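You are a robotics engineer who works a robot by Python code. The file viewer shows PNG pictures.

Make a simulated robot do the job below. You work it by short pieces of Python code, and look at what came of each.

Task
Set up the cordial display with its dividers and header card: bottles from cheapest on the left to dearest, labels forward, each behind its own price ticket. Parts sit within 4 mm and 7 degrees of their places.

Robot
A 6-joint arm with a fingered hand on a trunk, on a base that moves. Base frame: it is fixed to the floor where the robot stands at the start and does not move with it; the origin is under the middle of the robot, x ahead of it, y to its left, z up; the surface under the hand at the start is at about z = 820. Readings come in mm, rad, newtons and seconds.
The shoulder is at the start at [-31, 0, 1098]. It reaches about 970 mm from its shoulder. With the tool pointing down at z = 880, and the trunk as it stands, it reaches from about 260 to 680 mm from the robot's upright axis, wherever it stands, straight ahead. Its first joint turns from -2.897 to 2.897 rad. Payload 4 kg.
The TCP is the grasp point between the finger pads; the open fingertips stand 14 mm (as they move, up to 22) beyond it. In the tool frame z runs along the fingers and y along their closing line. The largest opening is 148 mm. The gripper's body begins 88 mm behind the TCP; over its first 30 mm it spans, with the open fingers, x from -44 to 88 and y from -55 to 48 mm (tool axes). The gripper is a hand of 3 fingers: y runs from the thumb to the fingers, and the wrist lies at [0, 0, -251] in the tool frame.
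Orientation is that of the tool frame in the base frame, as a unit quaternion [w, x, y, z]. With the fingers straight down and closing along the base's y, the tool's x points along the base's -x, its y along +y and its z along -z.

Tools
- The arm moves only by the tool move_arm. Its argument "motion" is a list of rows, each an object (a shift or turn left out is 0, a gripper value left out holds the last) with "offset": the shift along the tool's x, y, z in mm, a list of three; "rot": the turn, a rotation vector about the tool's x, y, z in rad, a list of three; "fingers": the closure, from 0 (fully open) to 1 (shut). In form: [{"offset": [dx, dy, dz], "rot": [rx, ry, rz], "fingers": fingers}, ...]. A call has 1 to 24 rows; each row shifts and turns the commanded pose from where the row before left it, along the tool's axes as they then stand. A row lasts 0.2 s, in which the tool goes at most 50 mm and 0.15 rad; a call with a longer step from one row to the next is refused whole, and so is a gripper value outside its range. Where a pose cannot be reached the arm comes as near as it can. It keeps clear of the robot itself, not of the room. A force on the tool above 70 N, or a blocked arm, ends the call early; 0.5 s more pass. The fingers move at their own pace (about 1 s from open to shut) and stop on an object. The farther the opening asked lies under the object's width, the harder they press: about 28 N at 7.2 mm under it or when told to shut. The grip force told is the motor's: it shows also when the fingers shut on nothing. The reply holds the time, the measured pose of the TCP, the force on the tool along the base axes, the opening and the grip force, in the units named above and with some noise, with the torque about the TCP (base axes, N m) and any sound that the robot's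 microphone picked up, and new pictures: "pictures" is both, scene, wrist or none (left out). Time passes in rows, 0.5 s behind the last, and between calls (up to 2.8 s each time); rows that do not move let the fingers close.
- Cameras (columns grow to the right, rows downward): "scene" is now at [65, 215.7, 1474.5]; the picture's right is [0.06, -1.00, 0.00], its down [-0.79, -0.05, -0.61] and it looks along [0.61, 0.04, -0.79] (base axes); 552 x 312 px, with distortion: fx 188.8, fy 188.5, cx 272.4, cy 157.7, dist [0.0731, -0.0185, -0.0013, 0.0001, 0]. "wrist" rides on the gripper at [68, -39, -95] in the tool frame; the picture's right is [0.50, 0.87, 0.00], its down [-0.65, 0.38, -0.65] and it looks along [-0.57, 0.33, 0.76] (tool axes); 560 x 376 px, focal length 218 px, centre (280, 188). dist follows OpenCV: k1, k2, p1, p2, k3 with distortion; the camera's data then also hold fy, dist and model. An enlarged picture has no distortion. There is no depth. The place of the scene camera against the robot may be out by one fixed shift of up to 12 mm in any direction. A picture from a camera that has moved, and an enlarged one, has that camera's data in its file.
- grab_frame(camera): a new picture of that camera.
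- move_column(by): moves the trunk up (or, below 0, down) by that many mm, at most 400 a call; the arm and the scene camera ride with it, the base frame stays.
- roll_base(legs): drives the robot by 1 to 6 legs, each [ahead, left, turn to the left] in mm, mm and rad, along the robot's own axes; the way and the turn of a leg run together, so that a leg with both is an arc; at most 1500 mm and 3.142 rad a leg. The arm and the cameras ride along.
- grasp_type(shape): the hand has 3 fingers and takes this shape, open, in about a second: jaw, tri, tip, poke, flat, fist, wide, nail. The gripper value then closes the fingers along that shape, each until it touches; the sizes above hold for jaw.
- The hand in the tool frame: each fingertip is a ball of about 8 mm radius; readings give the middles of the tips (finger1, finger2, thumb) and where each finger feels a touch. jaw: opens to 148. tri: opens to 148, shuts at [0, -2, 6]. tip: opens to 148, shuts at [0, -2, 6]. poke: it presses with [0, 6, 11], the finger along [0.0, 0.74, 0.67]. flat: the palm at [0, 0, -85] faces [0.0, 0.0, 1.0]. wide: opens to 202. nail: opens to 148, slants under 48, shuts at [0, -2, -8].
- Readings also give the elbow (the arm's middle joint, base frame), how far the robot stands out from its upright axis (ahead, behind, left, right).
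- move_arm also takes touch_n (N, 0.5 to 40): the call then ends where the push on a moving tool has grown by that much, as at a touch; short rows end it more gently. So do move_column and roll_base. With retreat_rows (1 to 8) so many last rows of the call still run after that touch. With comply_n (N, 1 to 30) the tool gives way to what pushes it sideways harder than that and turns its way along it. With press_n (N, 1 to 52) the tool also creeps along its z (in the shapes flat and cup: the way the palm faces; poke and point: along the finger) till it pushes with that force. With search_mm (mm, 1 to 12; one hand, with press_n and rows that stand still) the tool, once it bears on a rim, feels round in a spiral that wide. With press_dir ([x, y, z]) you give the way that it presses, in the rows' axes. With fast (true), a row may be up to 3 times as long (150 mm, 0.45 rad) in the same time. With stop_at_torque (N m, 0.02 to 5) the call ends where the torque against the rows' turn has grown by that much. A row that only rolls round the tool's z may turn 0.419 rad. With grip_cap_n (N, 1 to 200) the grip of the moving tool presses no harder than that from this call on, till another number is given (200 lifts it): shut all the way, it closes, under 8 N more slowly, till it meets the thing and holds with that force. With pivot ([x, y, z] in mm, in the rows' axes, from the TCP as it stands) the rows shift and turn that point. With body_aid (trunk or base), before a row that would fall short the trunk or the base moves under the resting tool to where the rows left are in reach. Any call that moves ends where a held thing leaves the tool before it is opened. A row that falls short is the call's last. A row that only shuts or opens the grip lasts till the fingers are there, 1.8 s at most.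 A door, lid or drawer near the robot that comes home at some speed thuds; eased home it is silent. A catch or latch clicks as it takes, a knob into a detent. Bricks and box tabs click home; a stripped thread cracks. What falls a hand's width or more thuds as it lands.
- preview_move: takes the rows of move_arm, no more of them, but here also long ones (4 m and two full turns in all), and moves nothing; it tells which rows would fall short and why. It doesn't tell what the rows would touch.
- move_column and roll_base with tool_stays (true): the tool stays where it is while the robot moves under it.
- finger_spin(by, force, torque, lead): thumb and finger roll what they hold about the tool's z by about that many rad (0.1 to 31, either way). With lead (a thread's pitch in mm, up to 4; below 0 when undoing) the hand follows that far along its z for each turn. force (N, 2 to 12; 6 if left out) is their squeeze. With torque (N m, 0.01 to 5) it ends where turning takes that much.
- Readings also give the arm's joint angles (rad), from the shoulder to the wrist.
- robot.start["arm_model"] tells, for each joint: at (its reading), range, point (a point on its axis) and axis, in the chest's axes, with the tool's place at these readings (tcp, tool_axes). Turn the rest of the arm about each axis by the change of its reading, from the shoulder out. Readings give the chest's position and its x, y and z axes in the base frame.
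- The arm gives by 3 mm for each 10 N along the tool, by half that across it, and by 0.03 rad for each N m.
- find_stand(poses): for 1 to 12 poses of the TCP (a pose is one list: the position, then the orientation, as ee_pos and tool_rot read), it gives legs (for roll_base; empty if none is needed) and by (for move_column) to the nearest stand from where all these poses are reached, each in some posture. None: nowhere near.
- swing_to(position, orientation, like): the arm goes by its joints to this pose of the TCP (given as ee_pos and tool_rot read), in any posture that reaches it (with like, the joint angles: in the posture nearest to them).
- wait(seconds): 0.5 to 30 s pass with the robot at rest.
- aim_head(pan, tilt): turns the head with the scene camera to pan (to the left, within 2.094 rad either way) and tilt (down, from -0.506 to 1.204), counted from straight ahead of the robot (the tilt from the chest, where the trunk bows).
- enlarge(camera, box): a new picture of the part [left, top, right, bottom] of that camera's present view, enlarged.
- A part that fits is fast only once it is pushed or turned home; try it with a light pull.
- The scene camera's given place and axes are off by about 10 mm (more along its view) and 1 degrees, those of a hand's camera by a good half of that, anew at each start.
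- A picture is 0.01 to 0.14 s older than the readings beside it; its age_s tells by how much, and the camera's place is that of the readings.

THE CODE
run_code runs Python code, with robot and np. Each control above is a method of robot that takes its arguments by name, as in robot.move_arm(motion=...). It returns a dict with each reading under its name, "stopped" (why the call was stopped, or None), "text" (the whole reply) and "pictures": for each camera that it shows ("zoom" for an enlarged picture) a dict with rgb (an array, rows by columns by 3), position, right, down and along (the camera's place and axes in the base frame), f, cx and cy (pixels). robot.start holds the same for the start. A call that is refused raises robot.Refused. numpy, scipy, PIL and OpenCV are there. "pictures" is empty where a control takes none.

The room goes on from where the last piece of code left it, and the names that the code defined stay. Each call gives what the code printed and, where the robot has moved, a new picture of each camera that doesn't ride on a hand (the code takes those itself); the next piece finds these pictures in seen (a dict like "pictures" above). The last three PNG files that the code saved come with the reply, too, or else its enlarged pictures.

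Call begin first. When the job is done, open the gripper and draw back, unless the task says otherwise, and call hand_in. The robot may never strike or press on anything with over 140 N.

Request:
begin()

```text
The code runs in /workdir/runs/start0.
clock: 0.0
ee_pos: [274.5, 320.4, 1250.9]
tool_rot: [0.0, 0.0, 1.0, 0.0]
force: [0.2, -0.3, 0.5]
moment: [0.04, -0.03, -0.01]
finger_gap: 147.7
grasp_force: 0.1
shape: jaw
fingertips: [[70.8, 40.9, 6.1], [-70.9, 41.1, 5.7], [-0.3, -82.9, 6.2]]
joint angles: [-0.93, 0.061, 0.0, 1.403, -0.124, 1.583, -0.648]
elbow: [62.5, 44.9, 1461.4]
trunk travel left (down, up): [-250.0, 67.0]
robot x, y, heading: [3.5, 4.4, 0.001]
stands out: [357.0, 293.0, 375.0, 260.0]
chest position: [-60.3, 0.2, 1103.9]
chest axes: [[0.988, 0.0, -0.1542], [0.0, 1.0, 0.0], [0.1542, 0.0, 0.988]]
head pan, tilt: [0.063, 0.911]
at 0 s; pictures: scene
```

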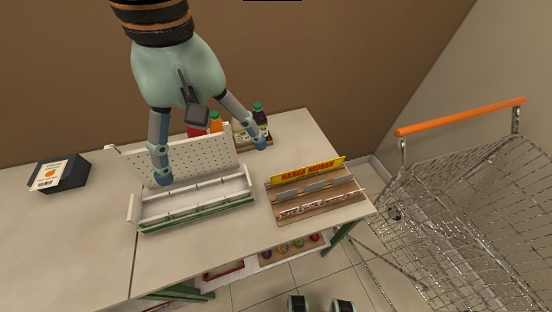

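```python
import json
from PIL import Image
s=robot.start
for k,v in s.items():
    if k!='pictures': print(k, v)
p=s['pictures']
for k,v in p.items():
    print(k,{a:(b if a!='rgb' else b.shape) for a,b in v.items()})
r=robot.enlarge(camera='scene',box=[90,100,280,250])
Image.fromarray(r['pictures']['zoom']['rgb']).save('a.png')
r=robot.enlarge(camera='scene',box=[250,140,390,240])
Image.fromarray(r['pictures']['zoom']['rgb']).save('b.png')
print({a:(b if a!='rgb' else b.shape) for a,b in r['pictures']['zoom'].items()})
r=robot.grab_frame(camera='wrist')
Image.fromarray(r['pictures']['wrist']['rgb']).save('c.png')
print({a:(b if a!='rgb' else b.shape) for a,b in r['pictures']['wrist'].items()})
```

```text
stopped None
text clock: 0.0
ee_pos: [274.5, 320.4, 1250.9]
tool_rot: [0.0, 0.0, 1.0, 0.0]
force: [0.2, -0.3, 0.5]
moment: [0.04, -0.03, -0.01]
finger_gap: 147.7
grasp_force: 0.1
shape: jaw
fingertips: [[70.8, 40.9, 6.1], [-70.9, 41.1, 5.7], [-0.3, -82.9, 6.2]]
joint angles: [-0.93, 0.061, 0.0, 1.403, -0.124, 1.583, -0.648]
elbow: [62.5, 44.9, 1461.4]
trunk travel left (down, up): [-250.0, 67.0]
robot x, y, heading: [3.5, 4.4, 0.001]
stands out: [357.0, 293.0, 375.0, 260.0]
chest position: [-60.3, 0.2, 1103.9]
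chest axes: [[0.988, 0.0, -0.1542], [0.0, 1.0, 0.0], [0.1542, 0.0, 0.988]]
head pan, tilt: [0.063, 0.911]
clock 0.0
ee_pos [274.5, 320.4, 1250.9]
tool_rot [0.0, 0.0, 1.0, 0.0]
force [0.2, -0.3, 0.5]
moment [0.04, -0.03, -0.01]
finger_gap 147.7
grasp_force 0.1
shape jaw
fingertips [[70.8, 40.9, 6.1], [-70.9, 41.1, 5.7], [-0.3, -82.9, 6.2]]
joint angles [-0.93, 0.061, 0.0, 1.403, -0.124, 1.583, -0.648]
elbow [62.5, 44.9, 1461.4]
trunk travel left (down, up) [-250.0, 67.0]
robot x, y, heading [3.5, 4.4, 0.001]
stands out [357.0, 293.0, 375.0, 260.0]
chest position [-60.3, 0.2, 1103.9]
chest axes [[0.988, 0.0, -0.1542], [0.0, 1.0, 0.0], [0.1542, 0.0, 0.988]]
head pan, tilt [0.063, 0.911]
arm_model {'at': [-0.92956, 0.06039, 0.0, 1.40412, -0.12462, 1.58354, -0.64822], 'range': [[-2.86234, 2.86234], [-1.46608, 2.05949], [0.0, 0.0], [0.03491, 2.56563], [-2.86234, 2.86234], [-2.00713, 2.00713], [-3.00197, 3.00197]], 'point': [[30.0, 0.0, -167.5], [30.0, 0.0, 0.0], [34.1, 5.4, 112.1], [66.2, 48.5, 371.4], [129.6, 133.4, 421.0], [269.4, 320.7, 445.9], [280.2, 320.7, 376.8]], 'axis': [[0.0, 0.0, -1.0], [-0.8014, 0.5981, 0.0], [0.0, 0.0, 0.0], [-0.8014, 0.5981, 0.0], [0.5948, 0.7969, 0.1061], [-0.7873, 0.6041, -0.1235], [0.1549, -0.0001, -0.9879]], 'slides': [False, False, False, False, False, False, False], 'tcp': [308.2, 320.7, 198.3], 'tool_axes': [[-0.9879, 0.0003, -0.1549], [0.0003, 1.0, 0.0], [0.1549, -0.0001, -0.9879]]}
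scene {'position': array([  65. ,  215.7, 1474.5]), 'right': array([ 0.0628, -0.998 ,  0.    ]), 'down': array([-0.7891, -0.0497, -0.6123]), 'along': array([ 0.6111,  0.0385, -0.7906]), 'f': 188.8, 'cx': 272.4, 'cy': 157.7, 'fy': 188.5, 'dist': array([ 0.0731, -0.0185, -0.0013,  0.0001,  0.    ]), 'model': 'radial', 'age_s': 0.027, 'rgb': (312, 552, 3)}
wrist {'position': array([ 207.3,  281.9, 1345.6]), 'right': array([-4.991e-01,  8.666e-01,  6.000e-04]), 'down': array([0.6555, 0.3771, 0.6544]), 'along': array([ 0.5668,  0.327 , -0.7562]), 'f': 217.6, 'cx': 280.0, 'cy': 188.0, 'age_s': 0.017, 'rgb': (376, 560, 3)}
{'position': array([  65. ,  215.7, 1474.5]), 'right': array([ 0.0628, -0.998 ,  0.    ]), 'down': array([-0.7891, -0.0497, -0.6123]), 'along': array([ 0.6111,  0.0385, -0.7906]), 'f': 598.8, 'cx': 129.6, 'cy': 56.0, 'age_s': 0.027, 'rgb': (315, 552, 3)}
{'position': array([ 207.3,  281.9, 1345.6]), 'right': array([-4.991e-01,  8.666e-01,  6.000e-04]), 'down': array([0.6555, 0.3771, 0.6544]), 'along': array([ 0.5668,  0.327 , -0.7562]), 'f': 217.6, 'cx': 280.0, 'cy': 188.0, 'age_s': 0.017, 'rgb': (376, 560, 3)}
at 0 s; pictures: a.png, b.png, c.png
```

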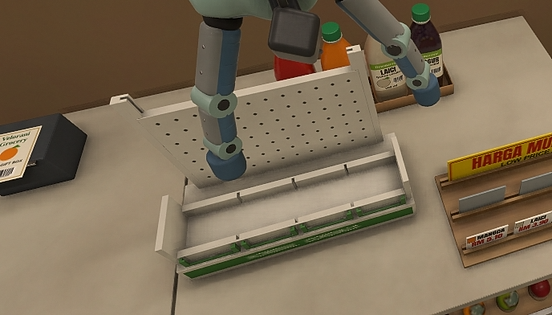

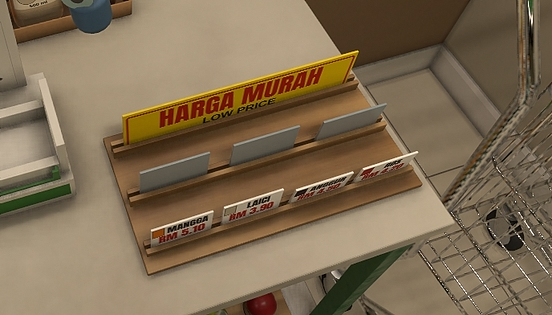

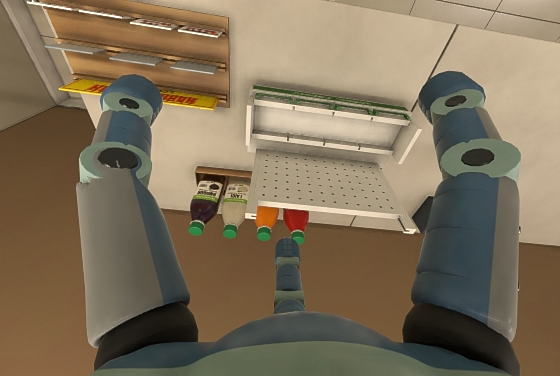

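```python
import cv2
from scipy.spatial.transform import Rotation as Rot
def zoom(cam,box,name=None,scale=2):
    r=robot.enlarge(camera=cam,box=box)
    p=r['pictures']['zoom']
    if name:
        im=Image.fromarray(p['rgb'])
        im=im.resize((im.width*scale,im.height*scale),Image.LANCZOS)
        im.save(name)
    return p
z1=zoom('scene',[268,180,378,228],'a.png')
z2=zoom('wrist',[235,70,430,180],'b.png')
z3=zoom('wrist',[180,150,330,250],'c.png')
```

```text
at 0 s; pictures: a.png, b.png, c.png
```

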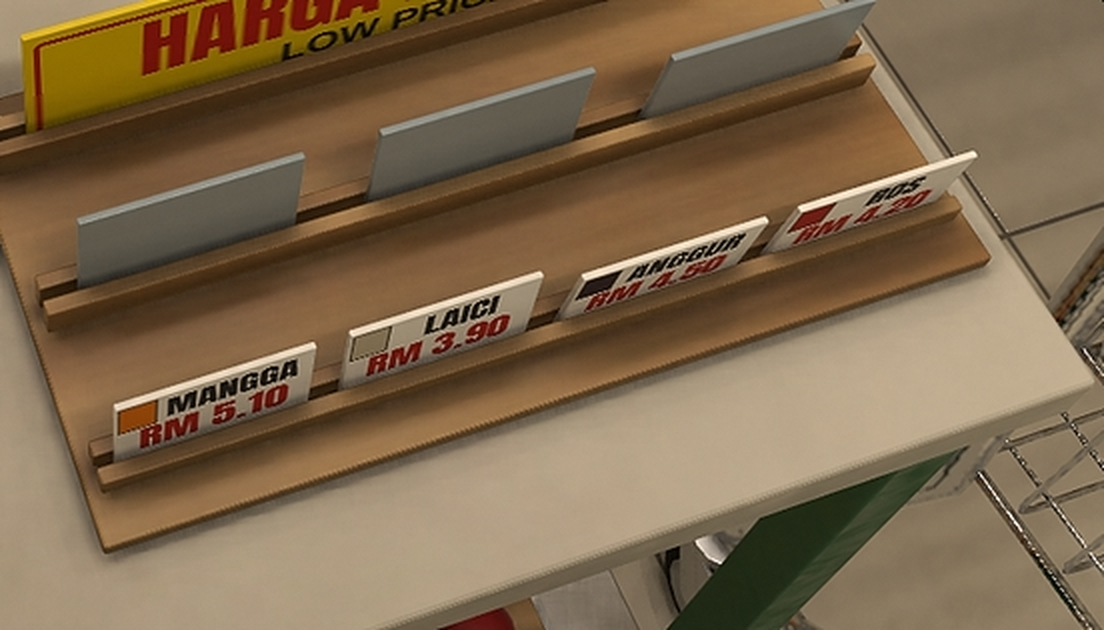

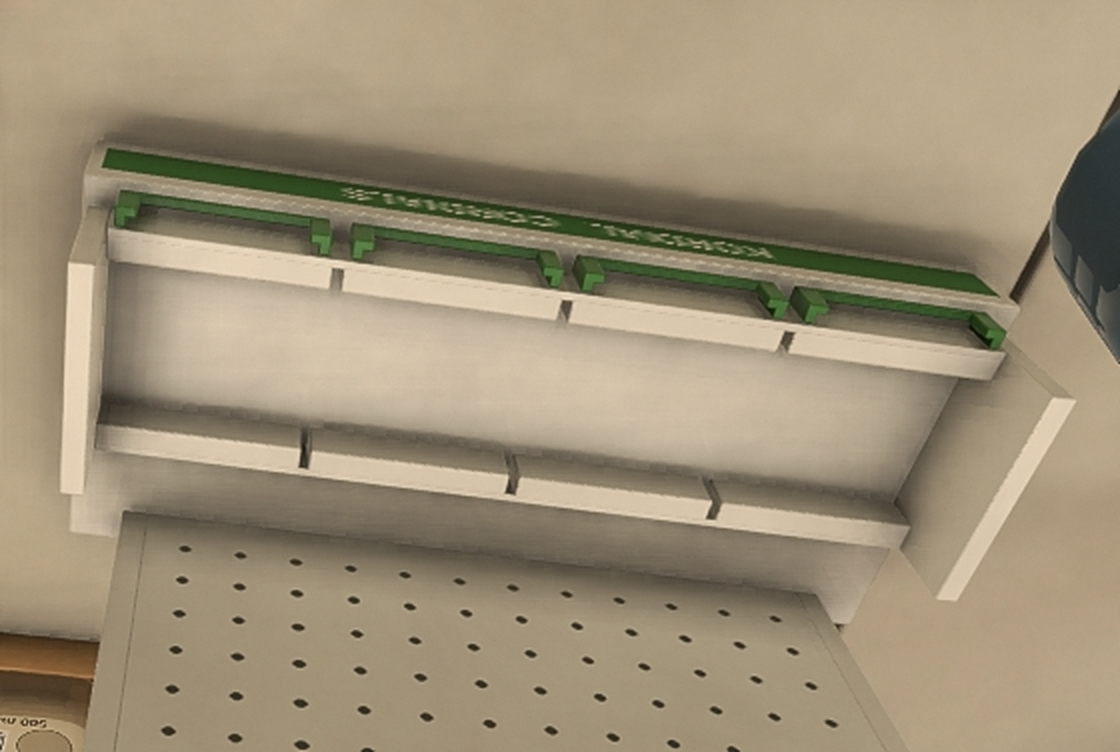

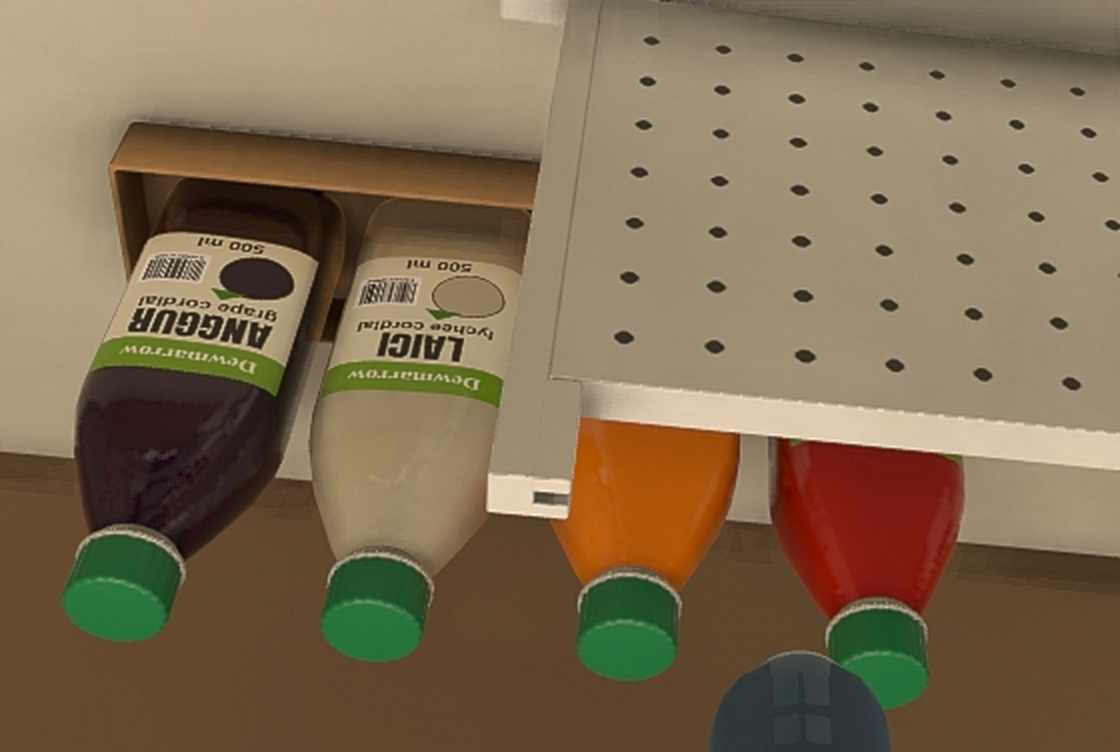

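```python
def ray(p,u,v):
    if 'dist' in p and p.get('dist') is not None:
        K=np.array([[p['f'],0,p['cx']],[0,p.get('fy',p['f']),p['cy']],[0,0,1.]])
        x,y=cv2.undistortPoints(np.array([[[u,v]]],float),K,np.array(p['dist'],float))[0,0]
    else:
        x=(u-p['cx'])/p['f']; y=(v-p['cy'])/p['f']
    d=x*np.array(p['right'])+y*np.array(p['down'])+np.array(p['along'])
    return np.array(p['position'],float), d/np.linalg.norm(d)
def onz(p,u,v,z):
    o,d=ray(p,u,v); return o+d*(z-o[2])/d[2]
def tri(obs):
    A=np.zeros((3,3));b=np.zeros(3)
    rs=[ray(*o) for o in obs]
    for o,d in rs:
        M=np.eye(3)-np.outer(d,d);A+=M;b+=M@o
    X=np.linalg.solve(A,b)
    return X,[round(float(np.linalg.norm(np.cross(X-o,d))),1) for o,d in rs]
def proj(p,X):
    d=np.array(X,float)-p['position']
    z=d@p['along']
    return np.array([p['cx']+p['f']*(d@p['right'])/z, p['cy']+p['f']*(d@p['down'])/z])
np.set_printoptions(precision=1,suppress=True,linewidth=160)
sc=robot.start['pictures']['scene']; wr=robot.start['pictures']['wrist']
for n,uv in dict(tableFR=(376,212),tableBR=(305,107),tableFL=(128,298),rackFL=(278,226),rackFR=(366,199),rackBL=(264,184),dispFL=(145,235),dispFR=(255,203),box=(60,190),carton=(273,143)).items():
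    print(n,onz(sc,*uv,820))
print('caps')
for n,a,b in [('anggur',(257.5,103),(115/2,605/2)),]:
    print(n,tri([(sc,*a),(z3,*b)]))
print(tri([(sc,215,113),(z3,627/2,648/2)]))
print('post R top',tri([(sc,226,122.5),(z3,528/2,496/2)]))
for uv in [(105,142),(1015,305),(70,530),(845,622)]:
    print(onz(z2,uv[0]/2,uv[1]/2,825))
```

```text
tableFR [ 352.  -131.1  820. ]
tableBR [933.5  91.3 820. ]
tableFL [ 68.8 604.9 820. ]
rackFL [278.2 210.1 820. ]
rackFR [ 399.6 -109.1  820. ]
rackBL [437.3 272.4 820. ]
dispFL [227.7 639.6 820. ]
dispFR [355.8 298.3 820. ]
box [ 370.4 1017.2  820. ]
carton [657.7 250.2 820. ]
caps
anggur (array([739.1, 321. , 973.9]), [3.3, 3.3])
(array([ 475.1,  403.2, 1130.2]), [2.9, 2.9])
post R top (array([ 452.7,  369.1, 1118.4]), [1.8, 1.8])
[361.1 301.8 825. ]
[227.3 664.  825. ]
[528.1 362.3 825. ]
[380.6 727.4 825. ]
at 0 s; pictures: none, as the robot has not moved
```

```python
def save(p,name,scale=2,rot180=False):
    im=Image.fromarray(p['rgb'])
    if rot180: im=im.rotate(180)
    im=im.resize((int(im.width*scale),int(im.height*scale)),Image.LANCZOS); im.save(name)
r=robot.aim_head(pan=1.2,tilt=1.0); pa=r['pictures']['scene']; save(pa,'a.png')
r=robot.aim_head(pan=-1.0,tilt=1.0); pb=r['pictures']['scene']; save(pb,'b.png')
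r=robot.aim_head(pan=0.3,tilt=1.2); pc=r['pictures']['scene']; save(pc,'c.png')
print(r['text'])
for p in (pa,pb,pc): print(p['position'],p['along'])
```

```text
clock: 6.4
ee_pos: [274.5, 320.4, 1250.9]
tool_rot: [0.0, 0.0, 1.0, 0.0]
force: [0.7, 0.4, 0.6]
moment: [-0.01, -0.02, -0.04]
finger_gap: 147.7
grasp_force: 0.1
shape: jaw
fingertips: [[70.8, 40.9, 6.1], [-70.9, 41.1, 5.7], [-0.3, -82.9, 6.2]]
joint angles: [-0.93, 0.061, 0.0, 1.403, -0.124, 1.583, -0.648]
elbow: [62.5, 44.9, 1461.4]
trunk travel left (down, up): [-250.0, 67.0]
robot x, y, heading: [3.5, 4.4, 0.001]
stands out: [357.0, 293.0, 375.0, 260.0]
chest position: [-60.3, 0.2, 1103.9]
chest axes: [[0.988, 0.0, -0.1542], [0.0, 1.0, 0.0], [0.1542, 0.0, 0.988]]
head pan, tilt: [-0.438, 1.087]
cut short: leg 1
[   4.1  288.6 1466.8] [ 0.2  0.5 -0.8]
[  19.3  139.2 1466.7] [ 0.3 -0.5 -0.8]
[  43.1  177.5 1459.7] [ 0.4 -0.2 -0.9]
at 6 s; pictures: scene, a.png, b.png, c.png
```

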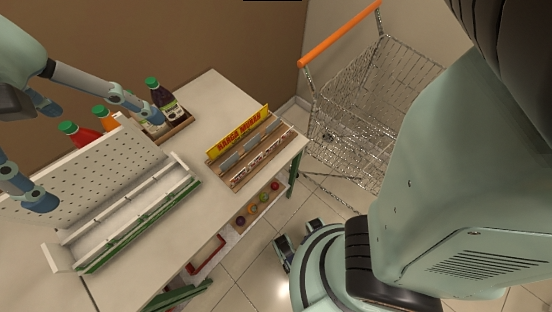

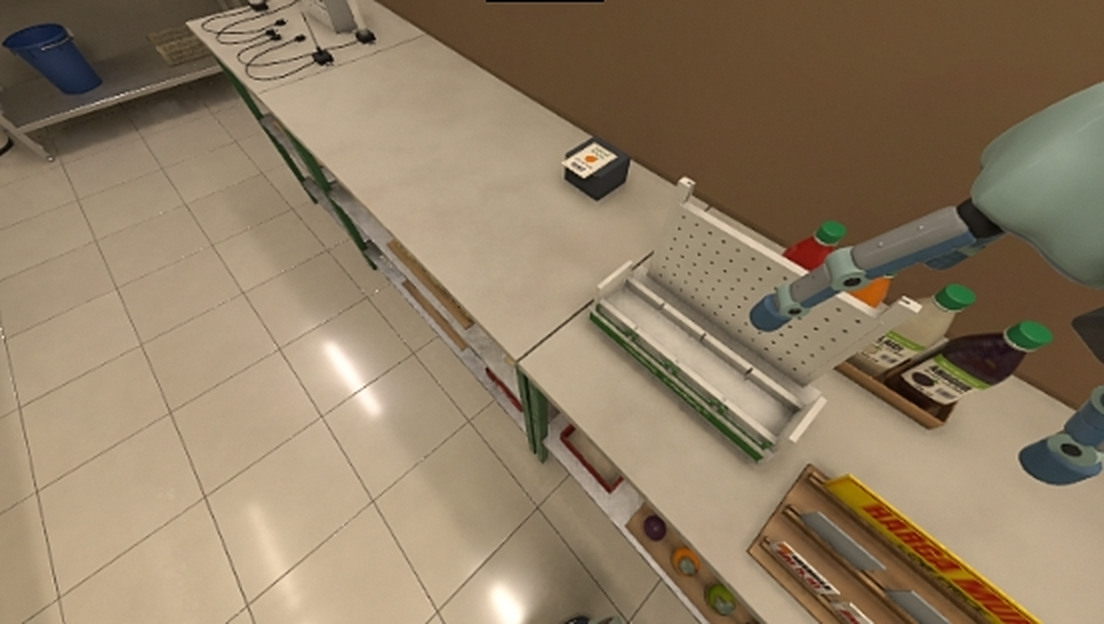

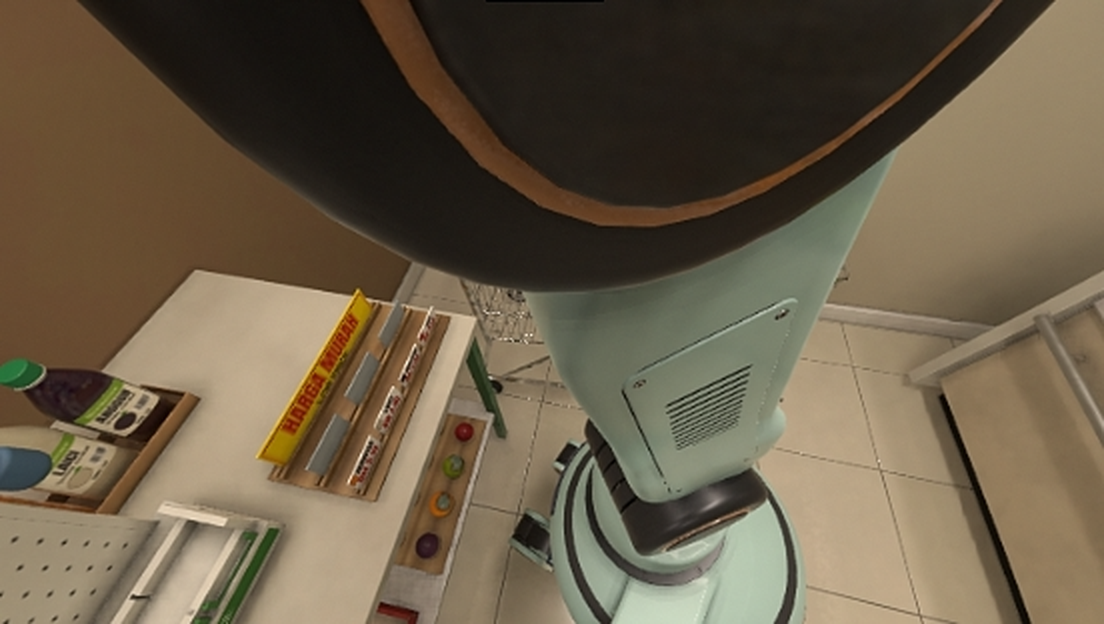

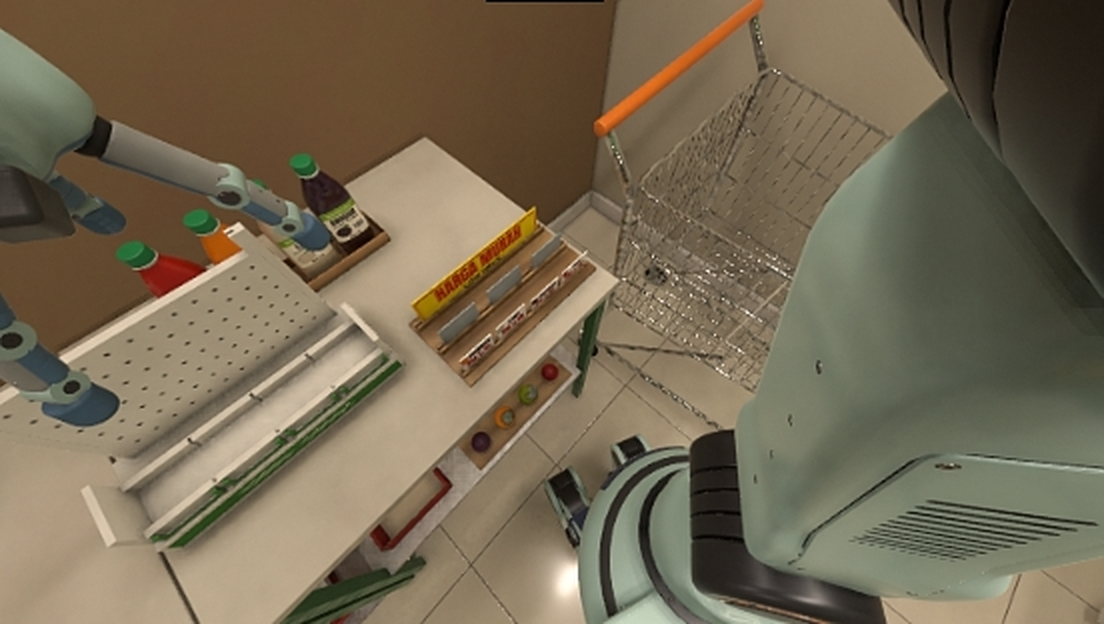

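```python
r=robot.aim_head(pan=0.36,tilt=0.9); pc=r['pictures']['scene']
print(r['text'])
th=np.radians(21.0)
U=np.array([np.cos(th),np.sin(th),0]);V=np.array([-np.sin(th),np.cos(th),0]);Z=np.array([0,0,1.])
def uvz(X): return np.array([X@U,X@V,X[2]])
def xyz(u,v,z): return u*U+v*V+z*Z
def q2R(q): return Rot.from_quat([q[1],q[2],q[3],q[0]]).as_matrix()
def R2q(R):
    q=Rot.from_matrix(R).as_quat(); return [float(q[3]),float(q[0]),float(q[1]),float(q[2])]
def Rdown(yaw):
    # yaw 0 : tool y along base +y
    return Rot.from_euler('z',yaw).as_matrix()@np.diag([-1,1,-1.])
for n,P,yaw in [('bottleR',xyz(780,60,1050),th),('bottleL',xyz(780,300,1050),th),('bottleLup',xyz(780,300,1380),th),('dispL',xyz(480,480,880),th),('rackR',xyz(360,-200,860),th+np.pi/2),('hdr',xyz(600,330,1200),th+np.pi/2)]:
    print(n,P,robot.find_stand(poses=[list(map(float,P))+R2q(Rdown(yaw))])['text'])
```

```text
clock: 7.9
ee_pos: [274.5, 320.4, 1250.9]
tool_rot: [0.0, 0.0, 1.0, 0.0]
force: [0.6, 0.0, -0.1]
moment: [0.02, -0.03, -0.01]
finger_gap: 147.7
grasp_force: 0.1
shape: jaw
fingertips: [[70.8, 40.9, 6.1], [-70.9, 41.1, 5.7], [-0.3, -82.9, 6.2]]
joint angles: [-0.93, 0.061, 0.0, 1.403, -0.124, 1.583, -0.648]
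elbow: [62.5, 44.9, 1461.4]
trunk travel left (down, up): [-250.0, 67.0]
robot x, y, heading: [3.5, 4.4, 0.001]
stands out: [357.0, 293.0, 375.0, 260.0]
chest position: [-60.3, 0.2, 1103.9]
chest axes: [[0.988, 0.0, -0.1542], [0.0, 1.0, 0.0], [0.1542, 0.0, 0.988]]
head pan, tilt: [0.36, 0.901]
bottleR [ 706.7  335.5 1050. ] legs: [[150.0, 75.0, 0.0], [0.0, 0.0, 0.262]]
by: 0.0
bottleL [ 620.7  559.6 1050. ] legs: None
by: None
bottleLup [ 620.7  559.6 1380. ] legs: None
by: None
dispL [276.1 620.1 880. ] legs: [[0.0, 150.0, 0.0]]
by: 0.0
rackR [407.8 -57.7 860. ] legs: []
by: 0.0
hdr [ 441.9  523.1 1200. ] legs: [[75.0, 225.0, 0.0]]
by: 0.0
at 8 s; pictures: scene
```

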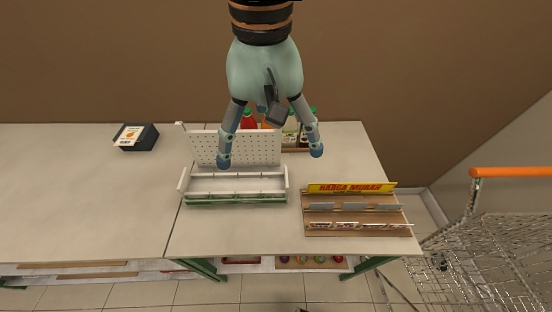

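```python
z=zoom('scene',[150,230,420,312],'a.png')
print('legs',uvz(onz(pc,345,279,0)),uvz(onz(pc,222,281,0)))
print('edge',uvz(onz(pc,166,256,820)),uvz(onz(pc,424,254,820)),uvz(onz(pc,362,119,820)))
print('wall floor',uvz(onz(pc,428,193,0)))
P=lambda u,v,z,yaw: list(map(float,xyz(u,v,z)))+R2q(Rdown(yaw))
print(robot.find_stand(poses=[P(480,480,880,th),P(360,-200,860,th+np.pi/2),P(600,330,1200,th+np.pi/2),P(360,60,860,th+np.pi/2)])['text'])
print(robot.find_stand(poses=[P(750,300,1050,th),P(750,300,1100,th)])['text'])
print(robot.find_stand(poses=[P(700,300,1050,th),P(700,300,1100,th)])['text'])
z=zoom('scene',[170,100,330,215],'b.png')
```

```text
legs [ 306.2 -265.6    0. ] [298.7 528.6   0. ]
edge [279.9 529.7 820. ] [ 283.4 -258.6  820. ] [ 915.4 -264.5  820. ]
wall floor [  923.7 -1105.7     0. ]
legs: [[0.0, 300.0, 0.0]]
by: 0.0
legs: [[75.0, 225.0, 0.0]]
by: 0.0
legs: [[75.0, 225.0, 0.0]]
by: 0.0
at 8 s; pictures: scene, a.png, b.png
```

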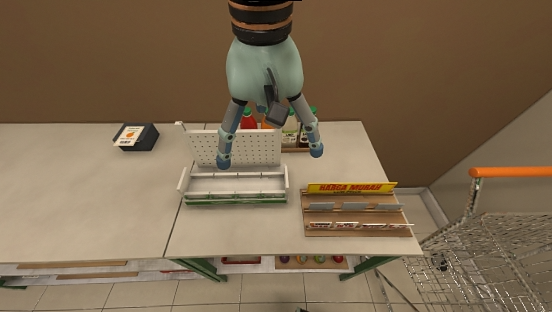

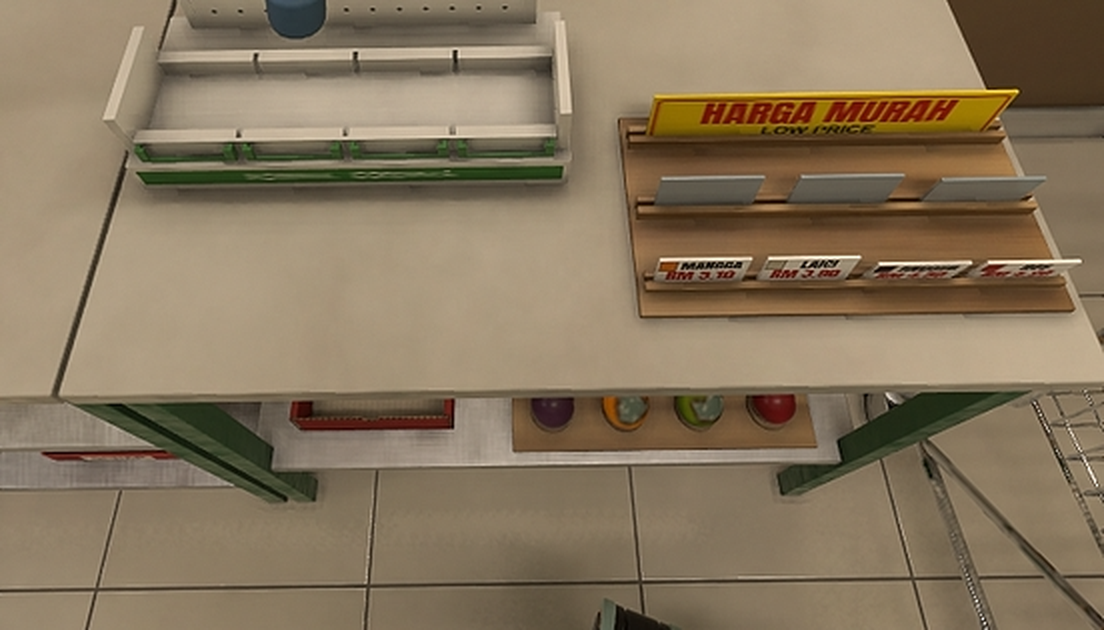

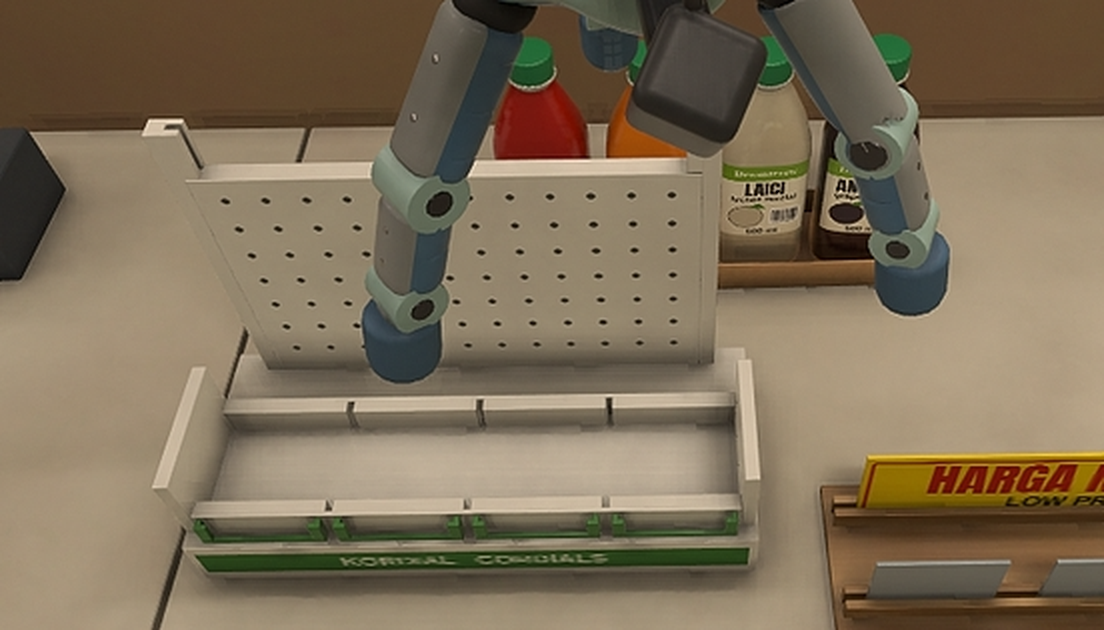

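```python
r=robot.roll_base(legs=[[-54,145,0],[0,0,0.366]])
print(r['text'])
r=robot.aim_head(pan=-0.3,tilt=1.2); pc=r['pictures']['scene']; save(pc,'a.png')
print(r['text'].split('\n')[-2:])
```

```text
clock: 11.1
ee_pos: [89.9, 543.6, 1251.1]
tool_rot: [0.002, -0.179, 0.984, 0.0]
force: [0.0, -0.2, -0.1]
moment: [0.01, 0.04, -0.04]
finger_gap: 147.7
grasp_force: 0.1
shape: jaw
fingertips: [[70.8, 40.9, 6.1], [-70.9, 41.1, 5.7], [-0.3, -82.9, 6.2]]
joint angles: [-0.93, 0.061, 0.0, 1.403, -0.126, 1.583, -0.648]
elbow: [-12.4, 216.5, 1461.7]
trunk travel left (down, up): [-250.0, 67.0]
robot x, y, heading: [-54.3, 152.1, 0.361]
stands out: [357.0, 293.0, 375.0, 260.0]
chest position: [-110.2, 127.2, 1103.1]
chest axes: [[0.9249, 0.3476, -0.1543], [-0.3519, 0.936, -0.0001], [0.1444, 0.0544, 0.988]]
head pan, tilt: [0.36, 0.901]
['head pan, tilt: [0.239, 0.956]', 'cut short: leg 1']
at 12 s; pictures: scene, a.png
```

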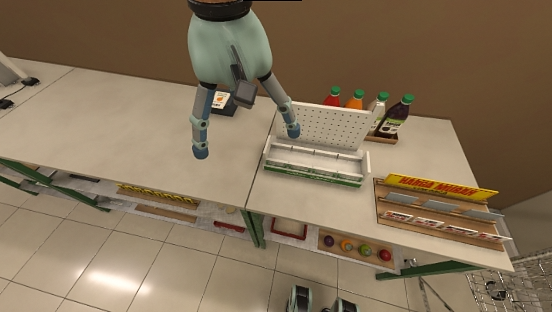

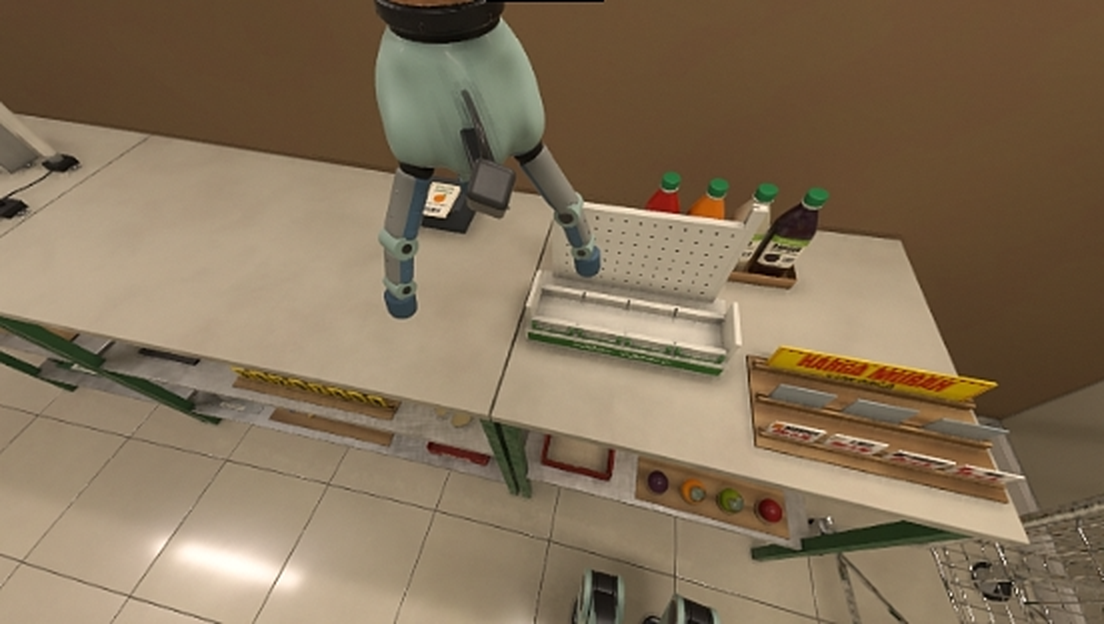

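```python
r=robot.aim_head(pan=-0.25,tilt=1.0); pc=r['pictures']['scene']; save(pc,'a.png')
print(r['text'].split('\n')[-2:], pc['position'])
```

```text
['chest axes: [[0.9247, 0.348, -0.1542], [-0.3522, 0.9359, 0.0], [0.1443, 0.0543, 0.988]]', 'head pan, tilt: [-0.25, 1.002]'] [ -68.9  343.4 1466.6]
at 13 s; pictures: scene, a.png
```

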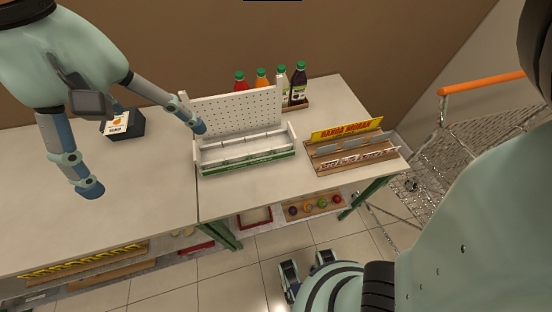

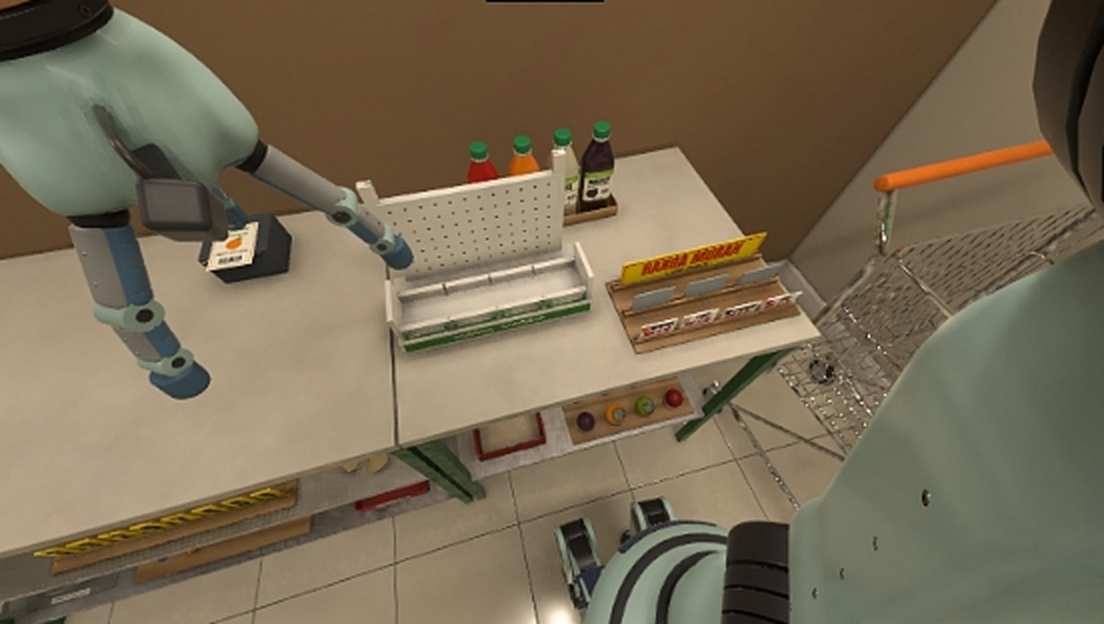

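```python
for z in (0,100,200): print('wheel',z,uvz(onz(pc,575/2,519/2,z)),uvz(onz(pc,650/2,499/2,z)))
for z in (500,600,700,800): print('hip',z,uvz(onz(pc,645/2,528/2,z)))
print('legs',uvz(onz(pc,680/2,440/2,0)),uvz(onz(pc,483/2,498/2,0)))
print('edge',uvz(onz(pc,396/2,444/2,820)),uvz(onz(pc,820/2,336/2,820)))
for z in (100,150,200,250): print('shelf',z,uvz(onz(pc,590/2,452/2,z)))
print(uvz(np.array([-54.3,152.1,0])))
```

```text
wheel 0 [148.5 216.3   0. ] [142.2 -53.2   0. ]
wheel 100 [142.4 225.1 100. ] [136.6 -26.1 100. ]
wheel 200 [136.3 233.9 200. ] [130.9   1.1 200. ]
hip 500 [ 64.1 116.5 500. ]
hip 600 [ 63.6 140.2 600. ]
hip 700 [ 63.  163.9 700. ]
hip 800 [ 62.5 187.5 800. ]
legs [ 298.8 -242.8    0. ] [290.2 506.8  -0. ]
edge [277.3 541.2 820. ] [ 280.7 -254.6  820. ]
shelf 100 [320.9 115.  100. ]
shelf 150 [311.3 123.4 150. ]
shelf 200 [301.7 131.8 200. ]
shelf 250 [292.1 140.2 250. ]
[  3.8 161.5   0. ]
at 13 s; pictures: none, as the robot has not moved
```

```python
r=robot.roll_base(legs=[[90,35,0]])
print(r['text'])
ST={'r':r}
def cur():
    r=ST['r']; return np.array(r['ee_pos'],float), q2R(r['tool_rot'])
def upd(r):
    if 'ee_pos' in r: ST['r']=r
    return r
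def rows_to(p0,R0,p1,R1,step=40,rstep=0.12,fingers=None,minrows=1):
    rv=Rot.from_matrix(R0.T@R1).as_rotvec()
    n=int(max(minrows,np.ceil(np.linalg.norm(p1-p0)/step),np.ceil(np.linalg.norm(rv)/rstep)))
    rows=[];R=R0.copy()
    for i in range(n):
        row={'offset':[float(a) for a in R.T@((p1-p0)/n)],'rot':[float(a) for a in rv/n]}
        if fingers is not None: row['fingers']=fingers
        rows.append(row); R=R@Rot.from_rotvec(rv/n).as_matrix()
    return rows
def brief(r):
    p=np.array(r['ee_pos']);R=q2R(r['tool_rot'])
    e=Rot.from_matrix(Rot.from_euler('z',-th).as_matrix()@R@np.diag([-1,1,-1.])).as_euler('ZYX',degrees=True)
    print('uvz',uvz(p),'ypr',e,'F',uvz(np.array(r['force'])),'M',r.get('moment'),'gap',r['finger_gap'],'gf',r['grasp_force'],'stop',r['stopped'])
    ex=[l for l in r['text'].split('\n') if not l.startswith(('clock','ee_pos','tool_rot','force','moment','finger_gap','grasp_force','shape','fingertips','joint angles','elbow','trunk travel','robot x','stands out','chest','head pan'))]
    if ex: print('   ',ex)
def goto(p1,R1=None,step=40,rstep=0.12,fingers=None,quiet=False,check=True,**kw):
    p0,R0=cur()
    if R1 is None: R1=R0
    rows=rows_to(p0,R0,np.array(p1,float),R1,step,rstep,fingers)
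    for i in range(0,len(rows),24):
        if check:
            t=robot.preview_move(motion=rows[i:i+24])
            ST['prev']=t
        r=upd(robot.move_arm(motion=rows[i:i+24],**kw))
        if r['stopped']: break
    if not quiet: brief(r)
    return r
print({k:v for k,v in r.items() if k not in('text','pictures')})
p0,R0=cur()
print(robot.preview_move(motion=rows_to(p0,R0,xyz(450,330,1200),Rdown(th))))
print(robot.preview_move(motion=rows_to(p0,R0,xyz(850,330,1200),Rdown(th))))
```

```text
clock: 14.9
ee_pos: [157.1, 607.4, 1250.7]
tool_rot: [0.001, -0.179, 0.984, 0.0]
force: [-0.6, -0.1, -0.4]
moment: [0.02, -0.02, 0.03]
finger_gap: 147.7
grasp_force: 0.1
shape: jaw
fingertips: [[70.8, 40.9, 6.1], [-70.9, 41.1, 5.7], [-0.3, -82.9, 6.2]]
joint angles: [-0.93, 0.061, 0.0, 1.403, -0.124, 1.583, -0.648]
elbow: [56.0, 277.3, 1459.5]
trunk travel left (down, up): [-250.0, 67.0]
robot x, y, heading: [13.5, 208.0, 0.359]
stands out: [358.0, 292.0, 375.0, 260.0]
chest position: [-41.7, 188.6, 1104.2]
chest axes: [[0.9244, 0.3488, -0.1546], [-0.3531, 0.9356, -0.0002], [0.1445, 0.0548, 0.988]]
head pan, tilt: [-0.25, 1.002]
{'stopped': None, 'clock': 14.9, 'ee_pos': [157.1, 607.4, 1250.7], 'tool_rot': [0.001, -0.179, 0.984, 0.0], 'force': [-0.6, -0.1, -0.4], 'moment': [0.02, -0.02, 0.03], 'finger_gap': 147.7, 'grasp_force': 0.1, 'shape': 'jaw', 'fingertips': [[70.8, 40.9, 6.1], [-70.9, 41.1, 5.7], [-0.3, -82.9, 6.2]], 'joint angles': [-0.93, 0.061, 0.0, 1.403, -0.124, 1.583, -0.648], 'elbow': [56.0, 277.3, 1459.5], 'trunk travel left (down, up)': [-250.0, 67.0], 'robot x, y, heading': [13.5, 208.0, 0.359], 'stands out': [358.0, 292.0, 375.0, 260.0], 'chest position': [-41.7, 188.6, 1104.2], 'chest axes': [[0.9244, 0.3488, -0.1546], [-0.3531, 0.9356, -0.0002], [0.1445, 0.0548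, 0.988]], 'head pan, tilt': [-0.25, 1.002]}
{'stopped': None, 'text': 'every row is in reach\nfingertips at the last pose, as now bent (base frame): [[221.0, 482.0, 1194.0], [354.0, 533.0, 1194.0], [331.0, 392.0, 1194.0]]', 'every row is in reach': '', 'fingertips at the last pose, as now bent (base frame)': [[221.0, 482.0, 1194.0], [354.0, 533.0, 1194.0], [331.0, 392.0, 1194.0]], 'pictures': {}}
{'stopped': None, 'text': 'would fall short: row 8, 9, 10, 11, 12, 13, 14 (row 8: joint 5 at its end (1 is at the shoulder); short by 5.0 mm and 0.0 rad; no clear posture reaches the last pose from here; it does with the base 300.0 mm ahead and 0.0 to the left; with body_aid the robot looks for a place from which the rows are in reach)\nfingertips at the last pose, as now bent (base frame): [[594.0, 625.0, 1194.0], [727.0, 676.0, 1194.0], [705.0, 536.0, 1194.0]]', 'would fall short': 'row 8, 9, 10, 11, 12, 13, 14 (row 8: joint 5 at its end (1 is at the shoulder); short by 5.0 mm and 0.0 rad; no clear posture reaches the last pose from here; it does with the base 300.0 mm ahead and 0.0 to the left; with body_aid the robot looks for a place from which the rows are in reach)', 'fingertips at the last pose, as now bent (base frame)': [[594.0, 625.0, 1194.0], [727.0, 676.0, 1194.0], [705.0, 536.0, 1194.0]], 'pictures': {}}
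at 15 s; pictures: scene
```

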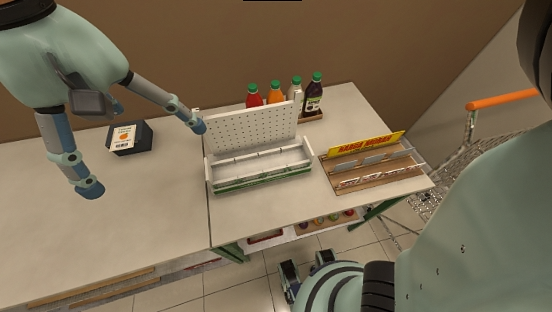

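```python
import time,pickle
def Rt(yaw=0,pitch=0,roll=0):
    # degrees, in table frame; pitch about V, roll about U applied after yaw (world-fixed axes)
    Rw=Rot.from_euler('z',th).as_matrix()
    return Rw@Rot.from_euler('x',roll,degrees=True).as_matrix()@Rot.from_euler('y',pitch,degrees=True).as_matrix()@Rot.from_euler('z',yaw,degrees=True).as_matrix()@np.diag([-1,1,-1.])
def goto(p1,R1=None,step=40,rstep=0.12,fingers=None,quiet=False,check=True,**kw):
    p0,R0=cur()
    if R1 is None: R1=R0
    rows=rows_to(p0,R0,np.array(p1,float),R1,step,rstep,fingers)
    for i in range(0,len(rows),24):
        if check:
            t=robot.preview_move(motion=rows[i:i+24])['text']
            if not t.startswith('every row'):
                raise RuntimeError(t)
        r=upd(robot.move_arm(motion=rows[i:i+24],**kw))
        if r['stopped']: break
    if not quiet: brief(r)
    return r
def mosaic(cam='wrist',s=2):
    W,H=(560,376)
    tiles=[];
    big=np.zeros((H*s,W*s,3),np.uint8); info=[]
    for j in range(s):
        for i in range(s):
            p=robot.enlarge(camera=cam,box=[i*W/s,j*H/s,(i+1)*W/s,(j+1)*H/s])['pictures']['zoom']
            info.append((p['f'],p['cx'],p['cy'],p['rgb'].shape,p['position'],p['along']))
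            big[j*H:(j+1)*H,i*W:(i+1)*W]=p['rgb']
            if i==0 and j==0: P=dict(p)
    P['rgb']=big; P['info']=info
    return P
goto(xyz(380,330,1200),Rt(-30))
goto(xyz(380,330,1080),Rt(-30))
t=time.time(); m=mosaic('wrist',2); print(time.time()-t)
for i in m['info']: print(i)
save(m,'a.png',1,True)
```

```text
uvz [ 379.2  330.5 1202.9] ypr [-29.9   0.    0.1] F [ 0.1 -0.4  0.1] M [0.01, -0.03, 0.01] gap 147.7 gf 0.1 stop None
    ["joints allow a turn about the tool's z of: [3.491, -2.443]"]
uvz [ 380.2  331.1 1079.9] ypr [-30.1   0.1  -0.1] F [ 0.1 -0.1 -0.3] M [0.04, 0.01, 0.0] gap 147.7 gf 0.0 stop None
    ["joints allow a turn about the tool's z of: [3.491, -2.443]"]
3.626814603805542
(435.2, 560.0, 376.0, (376, 560, 3), array([ 163.8,  416.1, 1174.7]), array([ 0.6,  0.2, -0.8]))
(435.2, 0.0, 376.0, (376, 560, 3), array([ 163.8,  416.1, 1174.7]), array([ 0.6,  0.2, -0.8]))
(435.2, 560.0, 0.0, (376, 560, 3), array([ 163.8,  416.1, 1174.7]), array([ 0.6,  0.2, -0.8]))
(435.2, 0.0, 0.0, (376, 560, 3), array([ 163.8,  416.1, 1174.7]), array([ 0.6,  0.2, -0.8]))
at 18 s; pictures: scene, a.png
```

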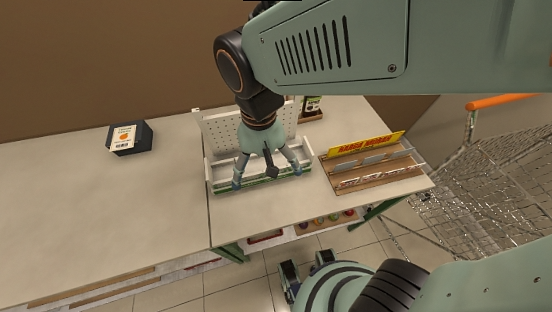

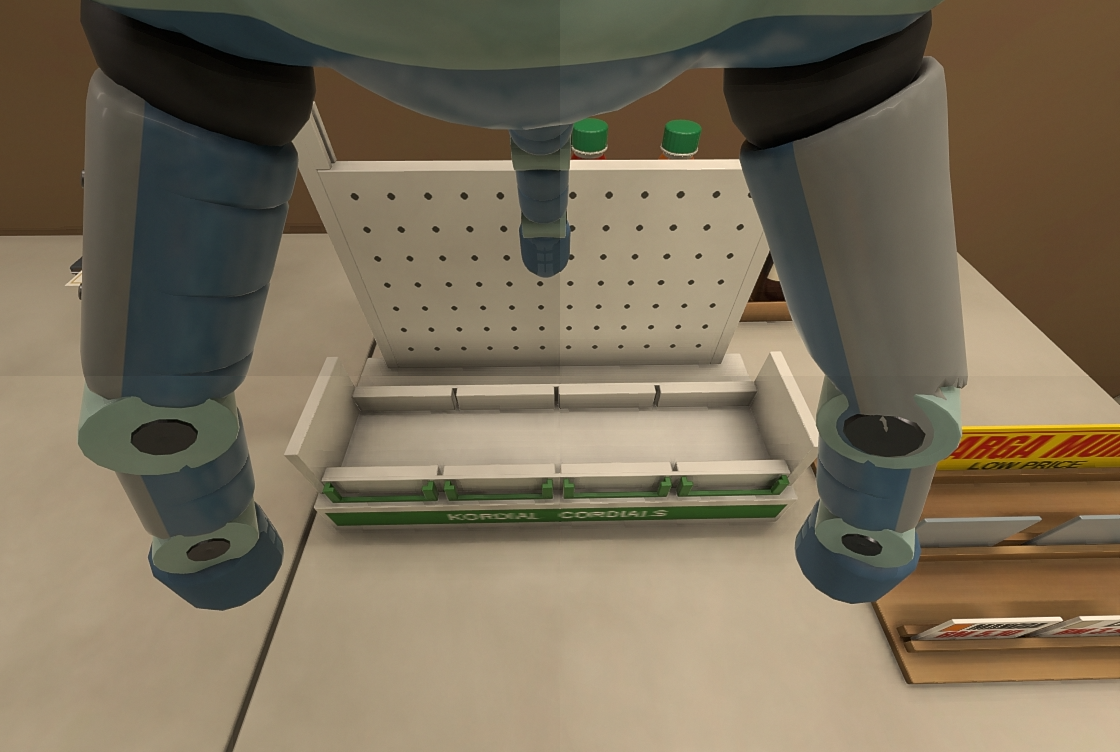

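```python
VIEWS=[]
def view(s=2,tag=''):
    m=mosaic('wrist',s); m['ee']=np.array(ST['r']['ee_pos']); m['q']=ST['r']['tool_rot']; m['tag']=tag
    m['joints']=ST['r']['joint angles']; m['base']=ST['r']['robot x, y, heading']
    VIEWS.append(m); return m
m['ee']=np.array(ST['r']['ee_pos']); m['q']=ST['r']['tool_rot'];m['tag']='c0'; VIEWS.append(m)
for i,(p,R) in enumerate([((430,200,1060),Rt(10)),((430,450,1060),Rt(-70)),((440,330,1000),Rt(-30,-25)),((440,330,1170),Rt(-30,10))]):
    goto(xyz(*p),R); upd(robot.wait(seconds=0.6)); brief(ST['r']); view(2,'c%d'%(i+1))
def sheet(ps,name,cols=2,w=800,rot=True):
    ims=[Image.fromarray(p['rgb']) for p in ps]
    ims=[(im.rotate(180) if rot else im).resize((w,int(w*im.height/im.width)),Image.LANCZOS) for im in ims]
    h=max(im.height for im in ims); rows=(len(ims)+cols-1)//cols
    S=Image.new('RGB',(cols*w,rows*h))
    for i,im in enumerate(ims): S.paste(im,((i%cols)*w,(i//cols)*h))
    S.save(name)
sheet(VIEWS[1:5],'a.png')
```

```text
uvz [ 432.4  199.8 1058.4] ypr [10.   0.1  0. ] F [ 0.2 -1.1 -0.3] M [-0.01, 0.02, -0.03] gap 147.7 gf 0.1 stop None
    ["joints allow a turn about the tool's z of: [4.712, -1.222]"]
uvz [ 432.   200.2 1058.4] ypr [ 9.9  0.  -0.1] F [ 0.2  0.6 -0.3] M [-0.01, 0.0, 0.0] gap 147.7 gf 0.2 stop None
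    ['mean force: [0.06, -0.34, 0.08]']
uvz [ 424.3  450.6 1058.8] ypr [-69.7   0.    0. ] F [-0.2 -0.6 -0.2] M [-0.01, 0.02, 0.0] gap 147.7 gf 0.1 stop None
    ["joints allow a turn about the tool's z of: [2.618, -3.316]"]
uvz [ 424.5  450.3 1058.8] ypr [-69.7   0.    0.1] F [-0.6  1.1  0.5] M [-0.03, 0.01, 0.0] gap 147.7 gf 0.0 stop None
    ['mean force: [0.01, -0.03, -0.17]']
uvz [ 441.6  325.3 1003.4] ypr [-32.5 -21.4  13.4] F [-0.6 -0.3 -0.4] M [-0.01, -0.02, 0.02] gap 147.7 gf 0.0 stop None
    ["joints allow a turn about the tool's z of: [2.967, -2.967]"]
uvz [ 441.8  325.5 1003.6] ypr [-32.7 -21.4  13.4] F [ 0.2 -0.2  0.3] M [0.03, 0.01, 0.01] gap 147.7 gf 0.1 stop None
    ['mean force: [-0.12, -0.05, -0.17]']
uvz [ 441.   333.5 1167.3] ypr [-29.9   8.6  -5.2] F [0. 0. 0.] M [0.02, -0.02, 0.0] gap 147.7 gf 0.0 stop None
    ["joints allow a turn about the tool's z of: [3.665, -2.269]"]
uvz [ 441.3  333.4 1167. ] ypr [-30.    8.5  -5.2] F [-0.9  0.  -0.9] M [-0.06, -0.02, -0.01] gap 147.7 gf 0.0 stop None
    ['mean force: [-0.03, 0.07, -0.21]']
at 28 s; pictures: scene, a.png
```

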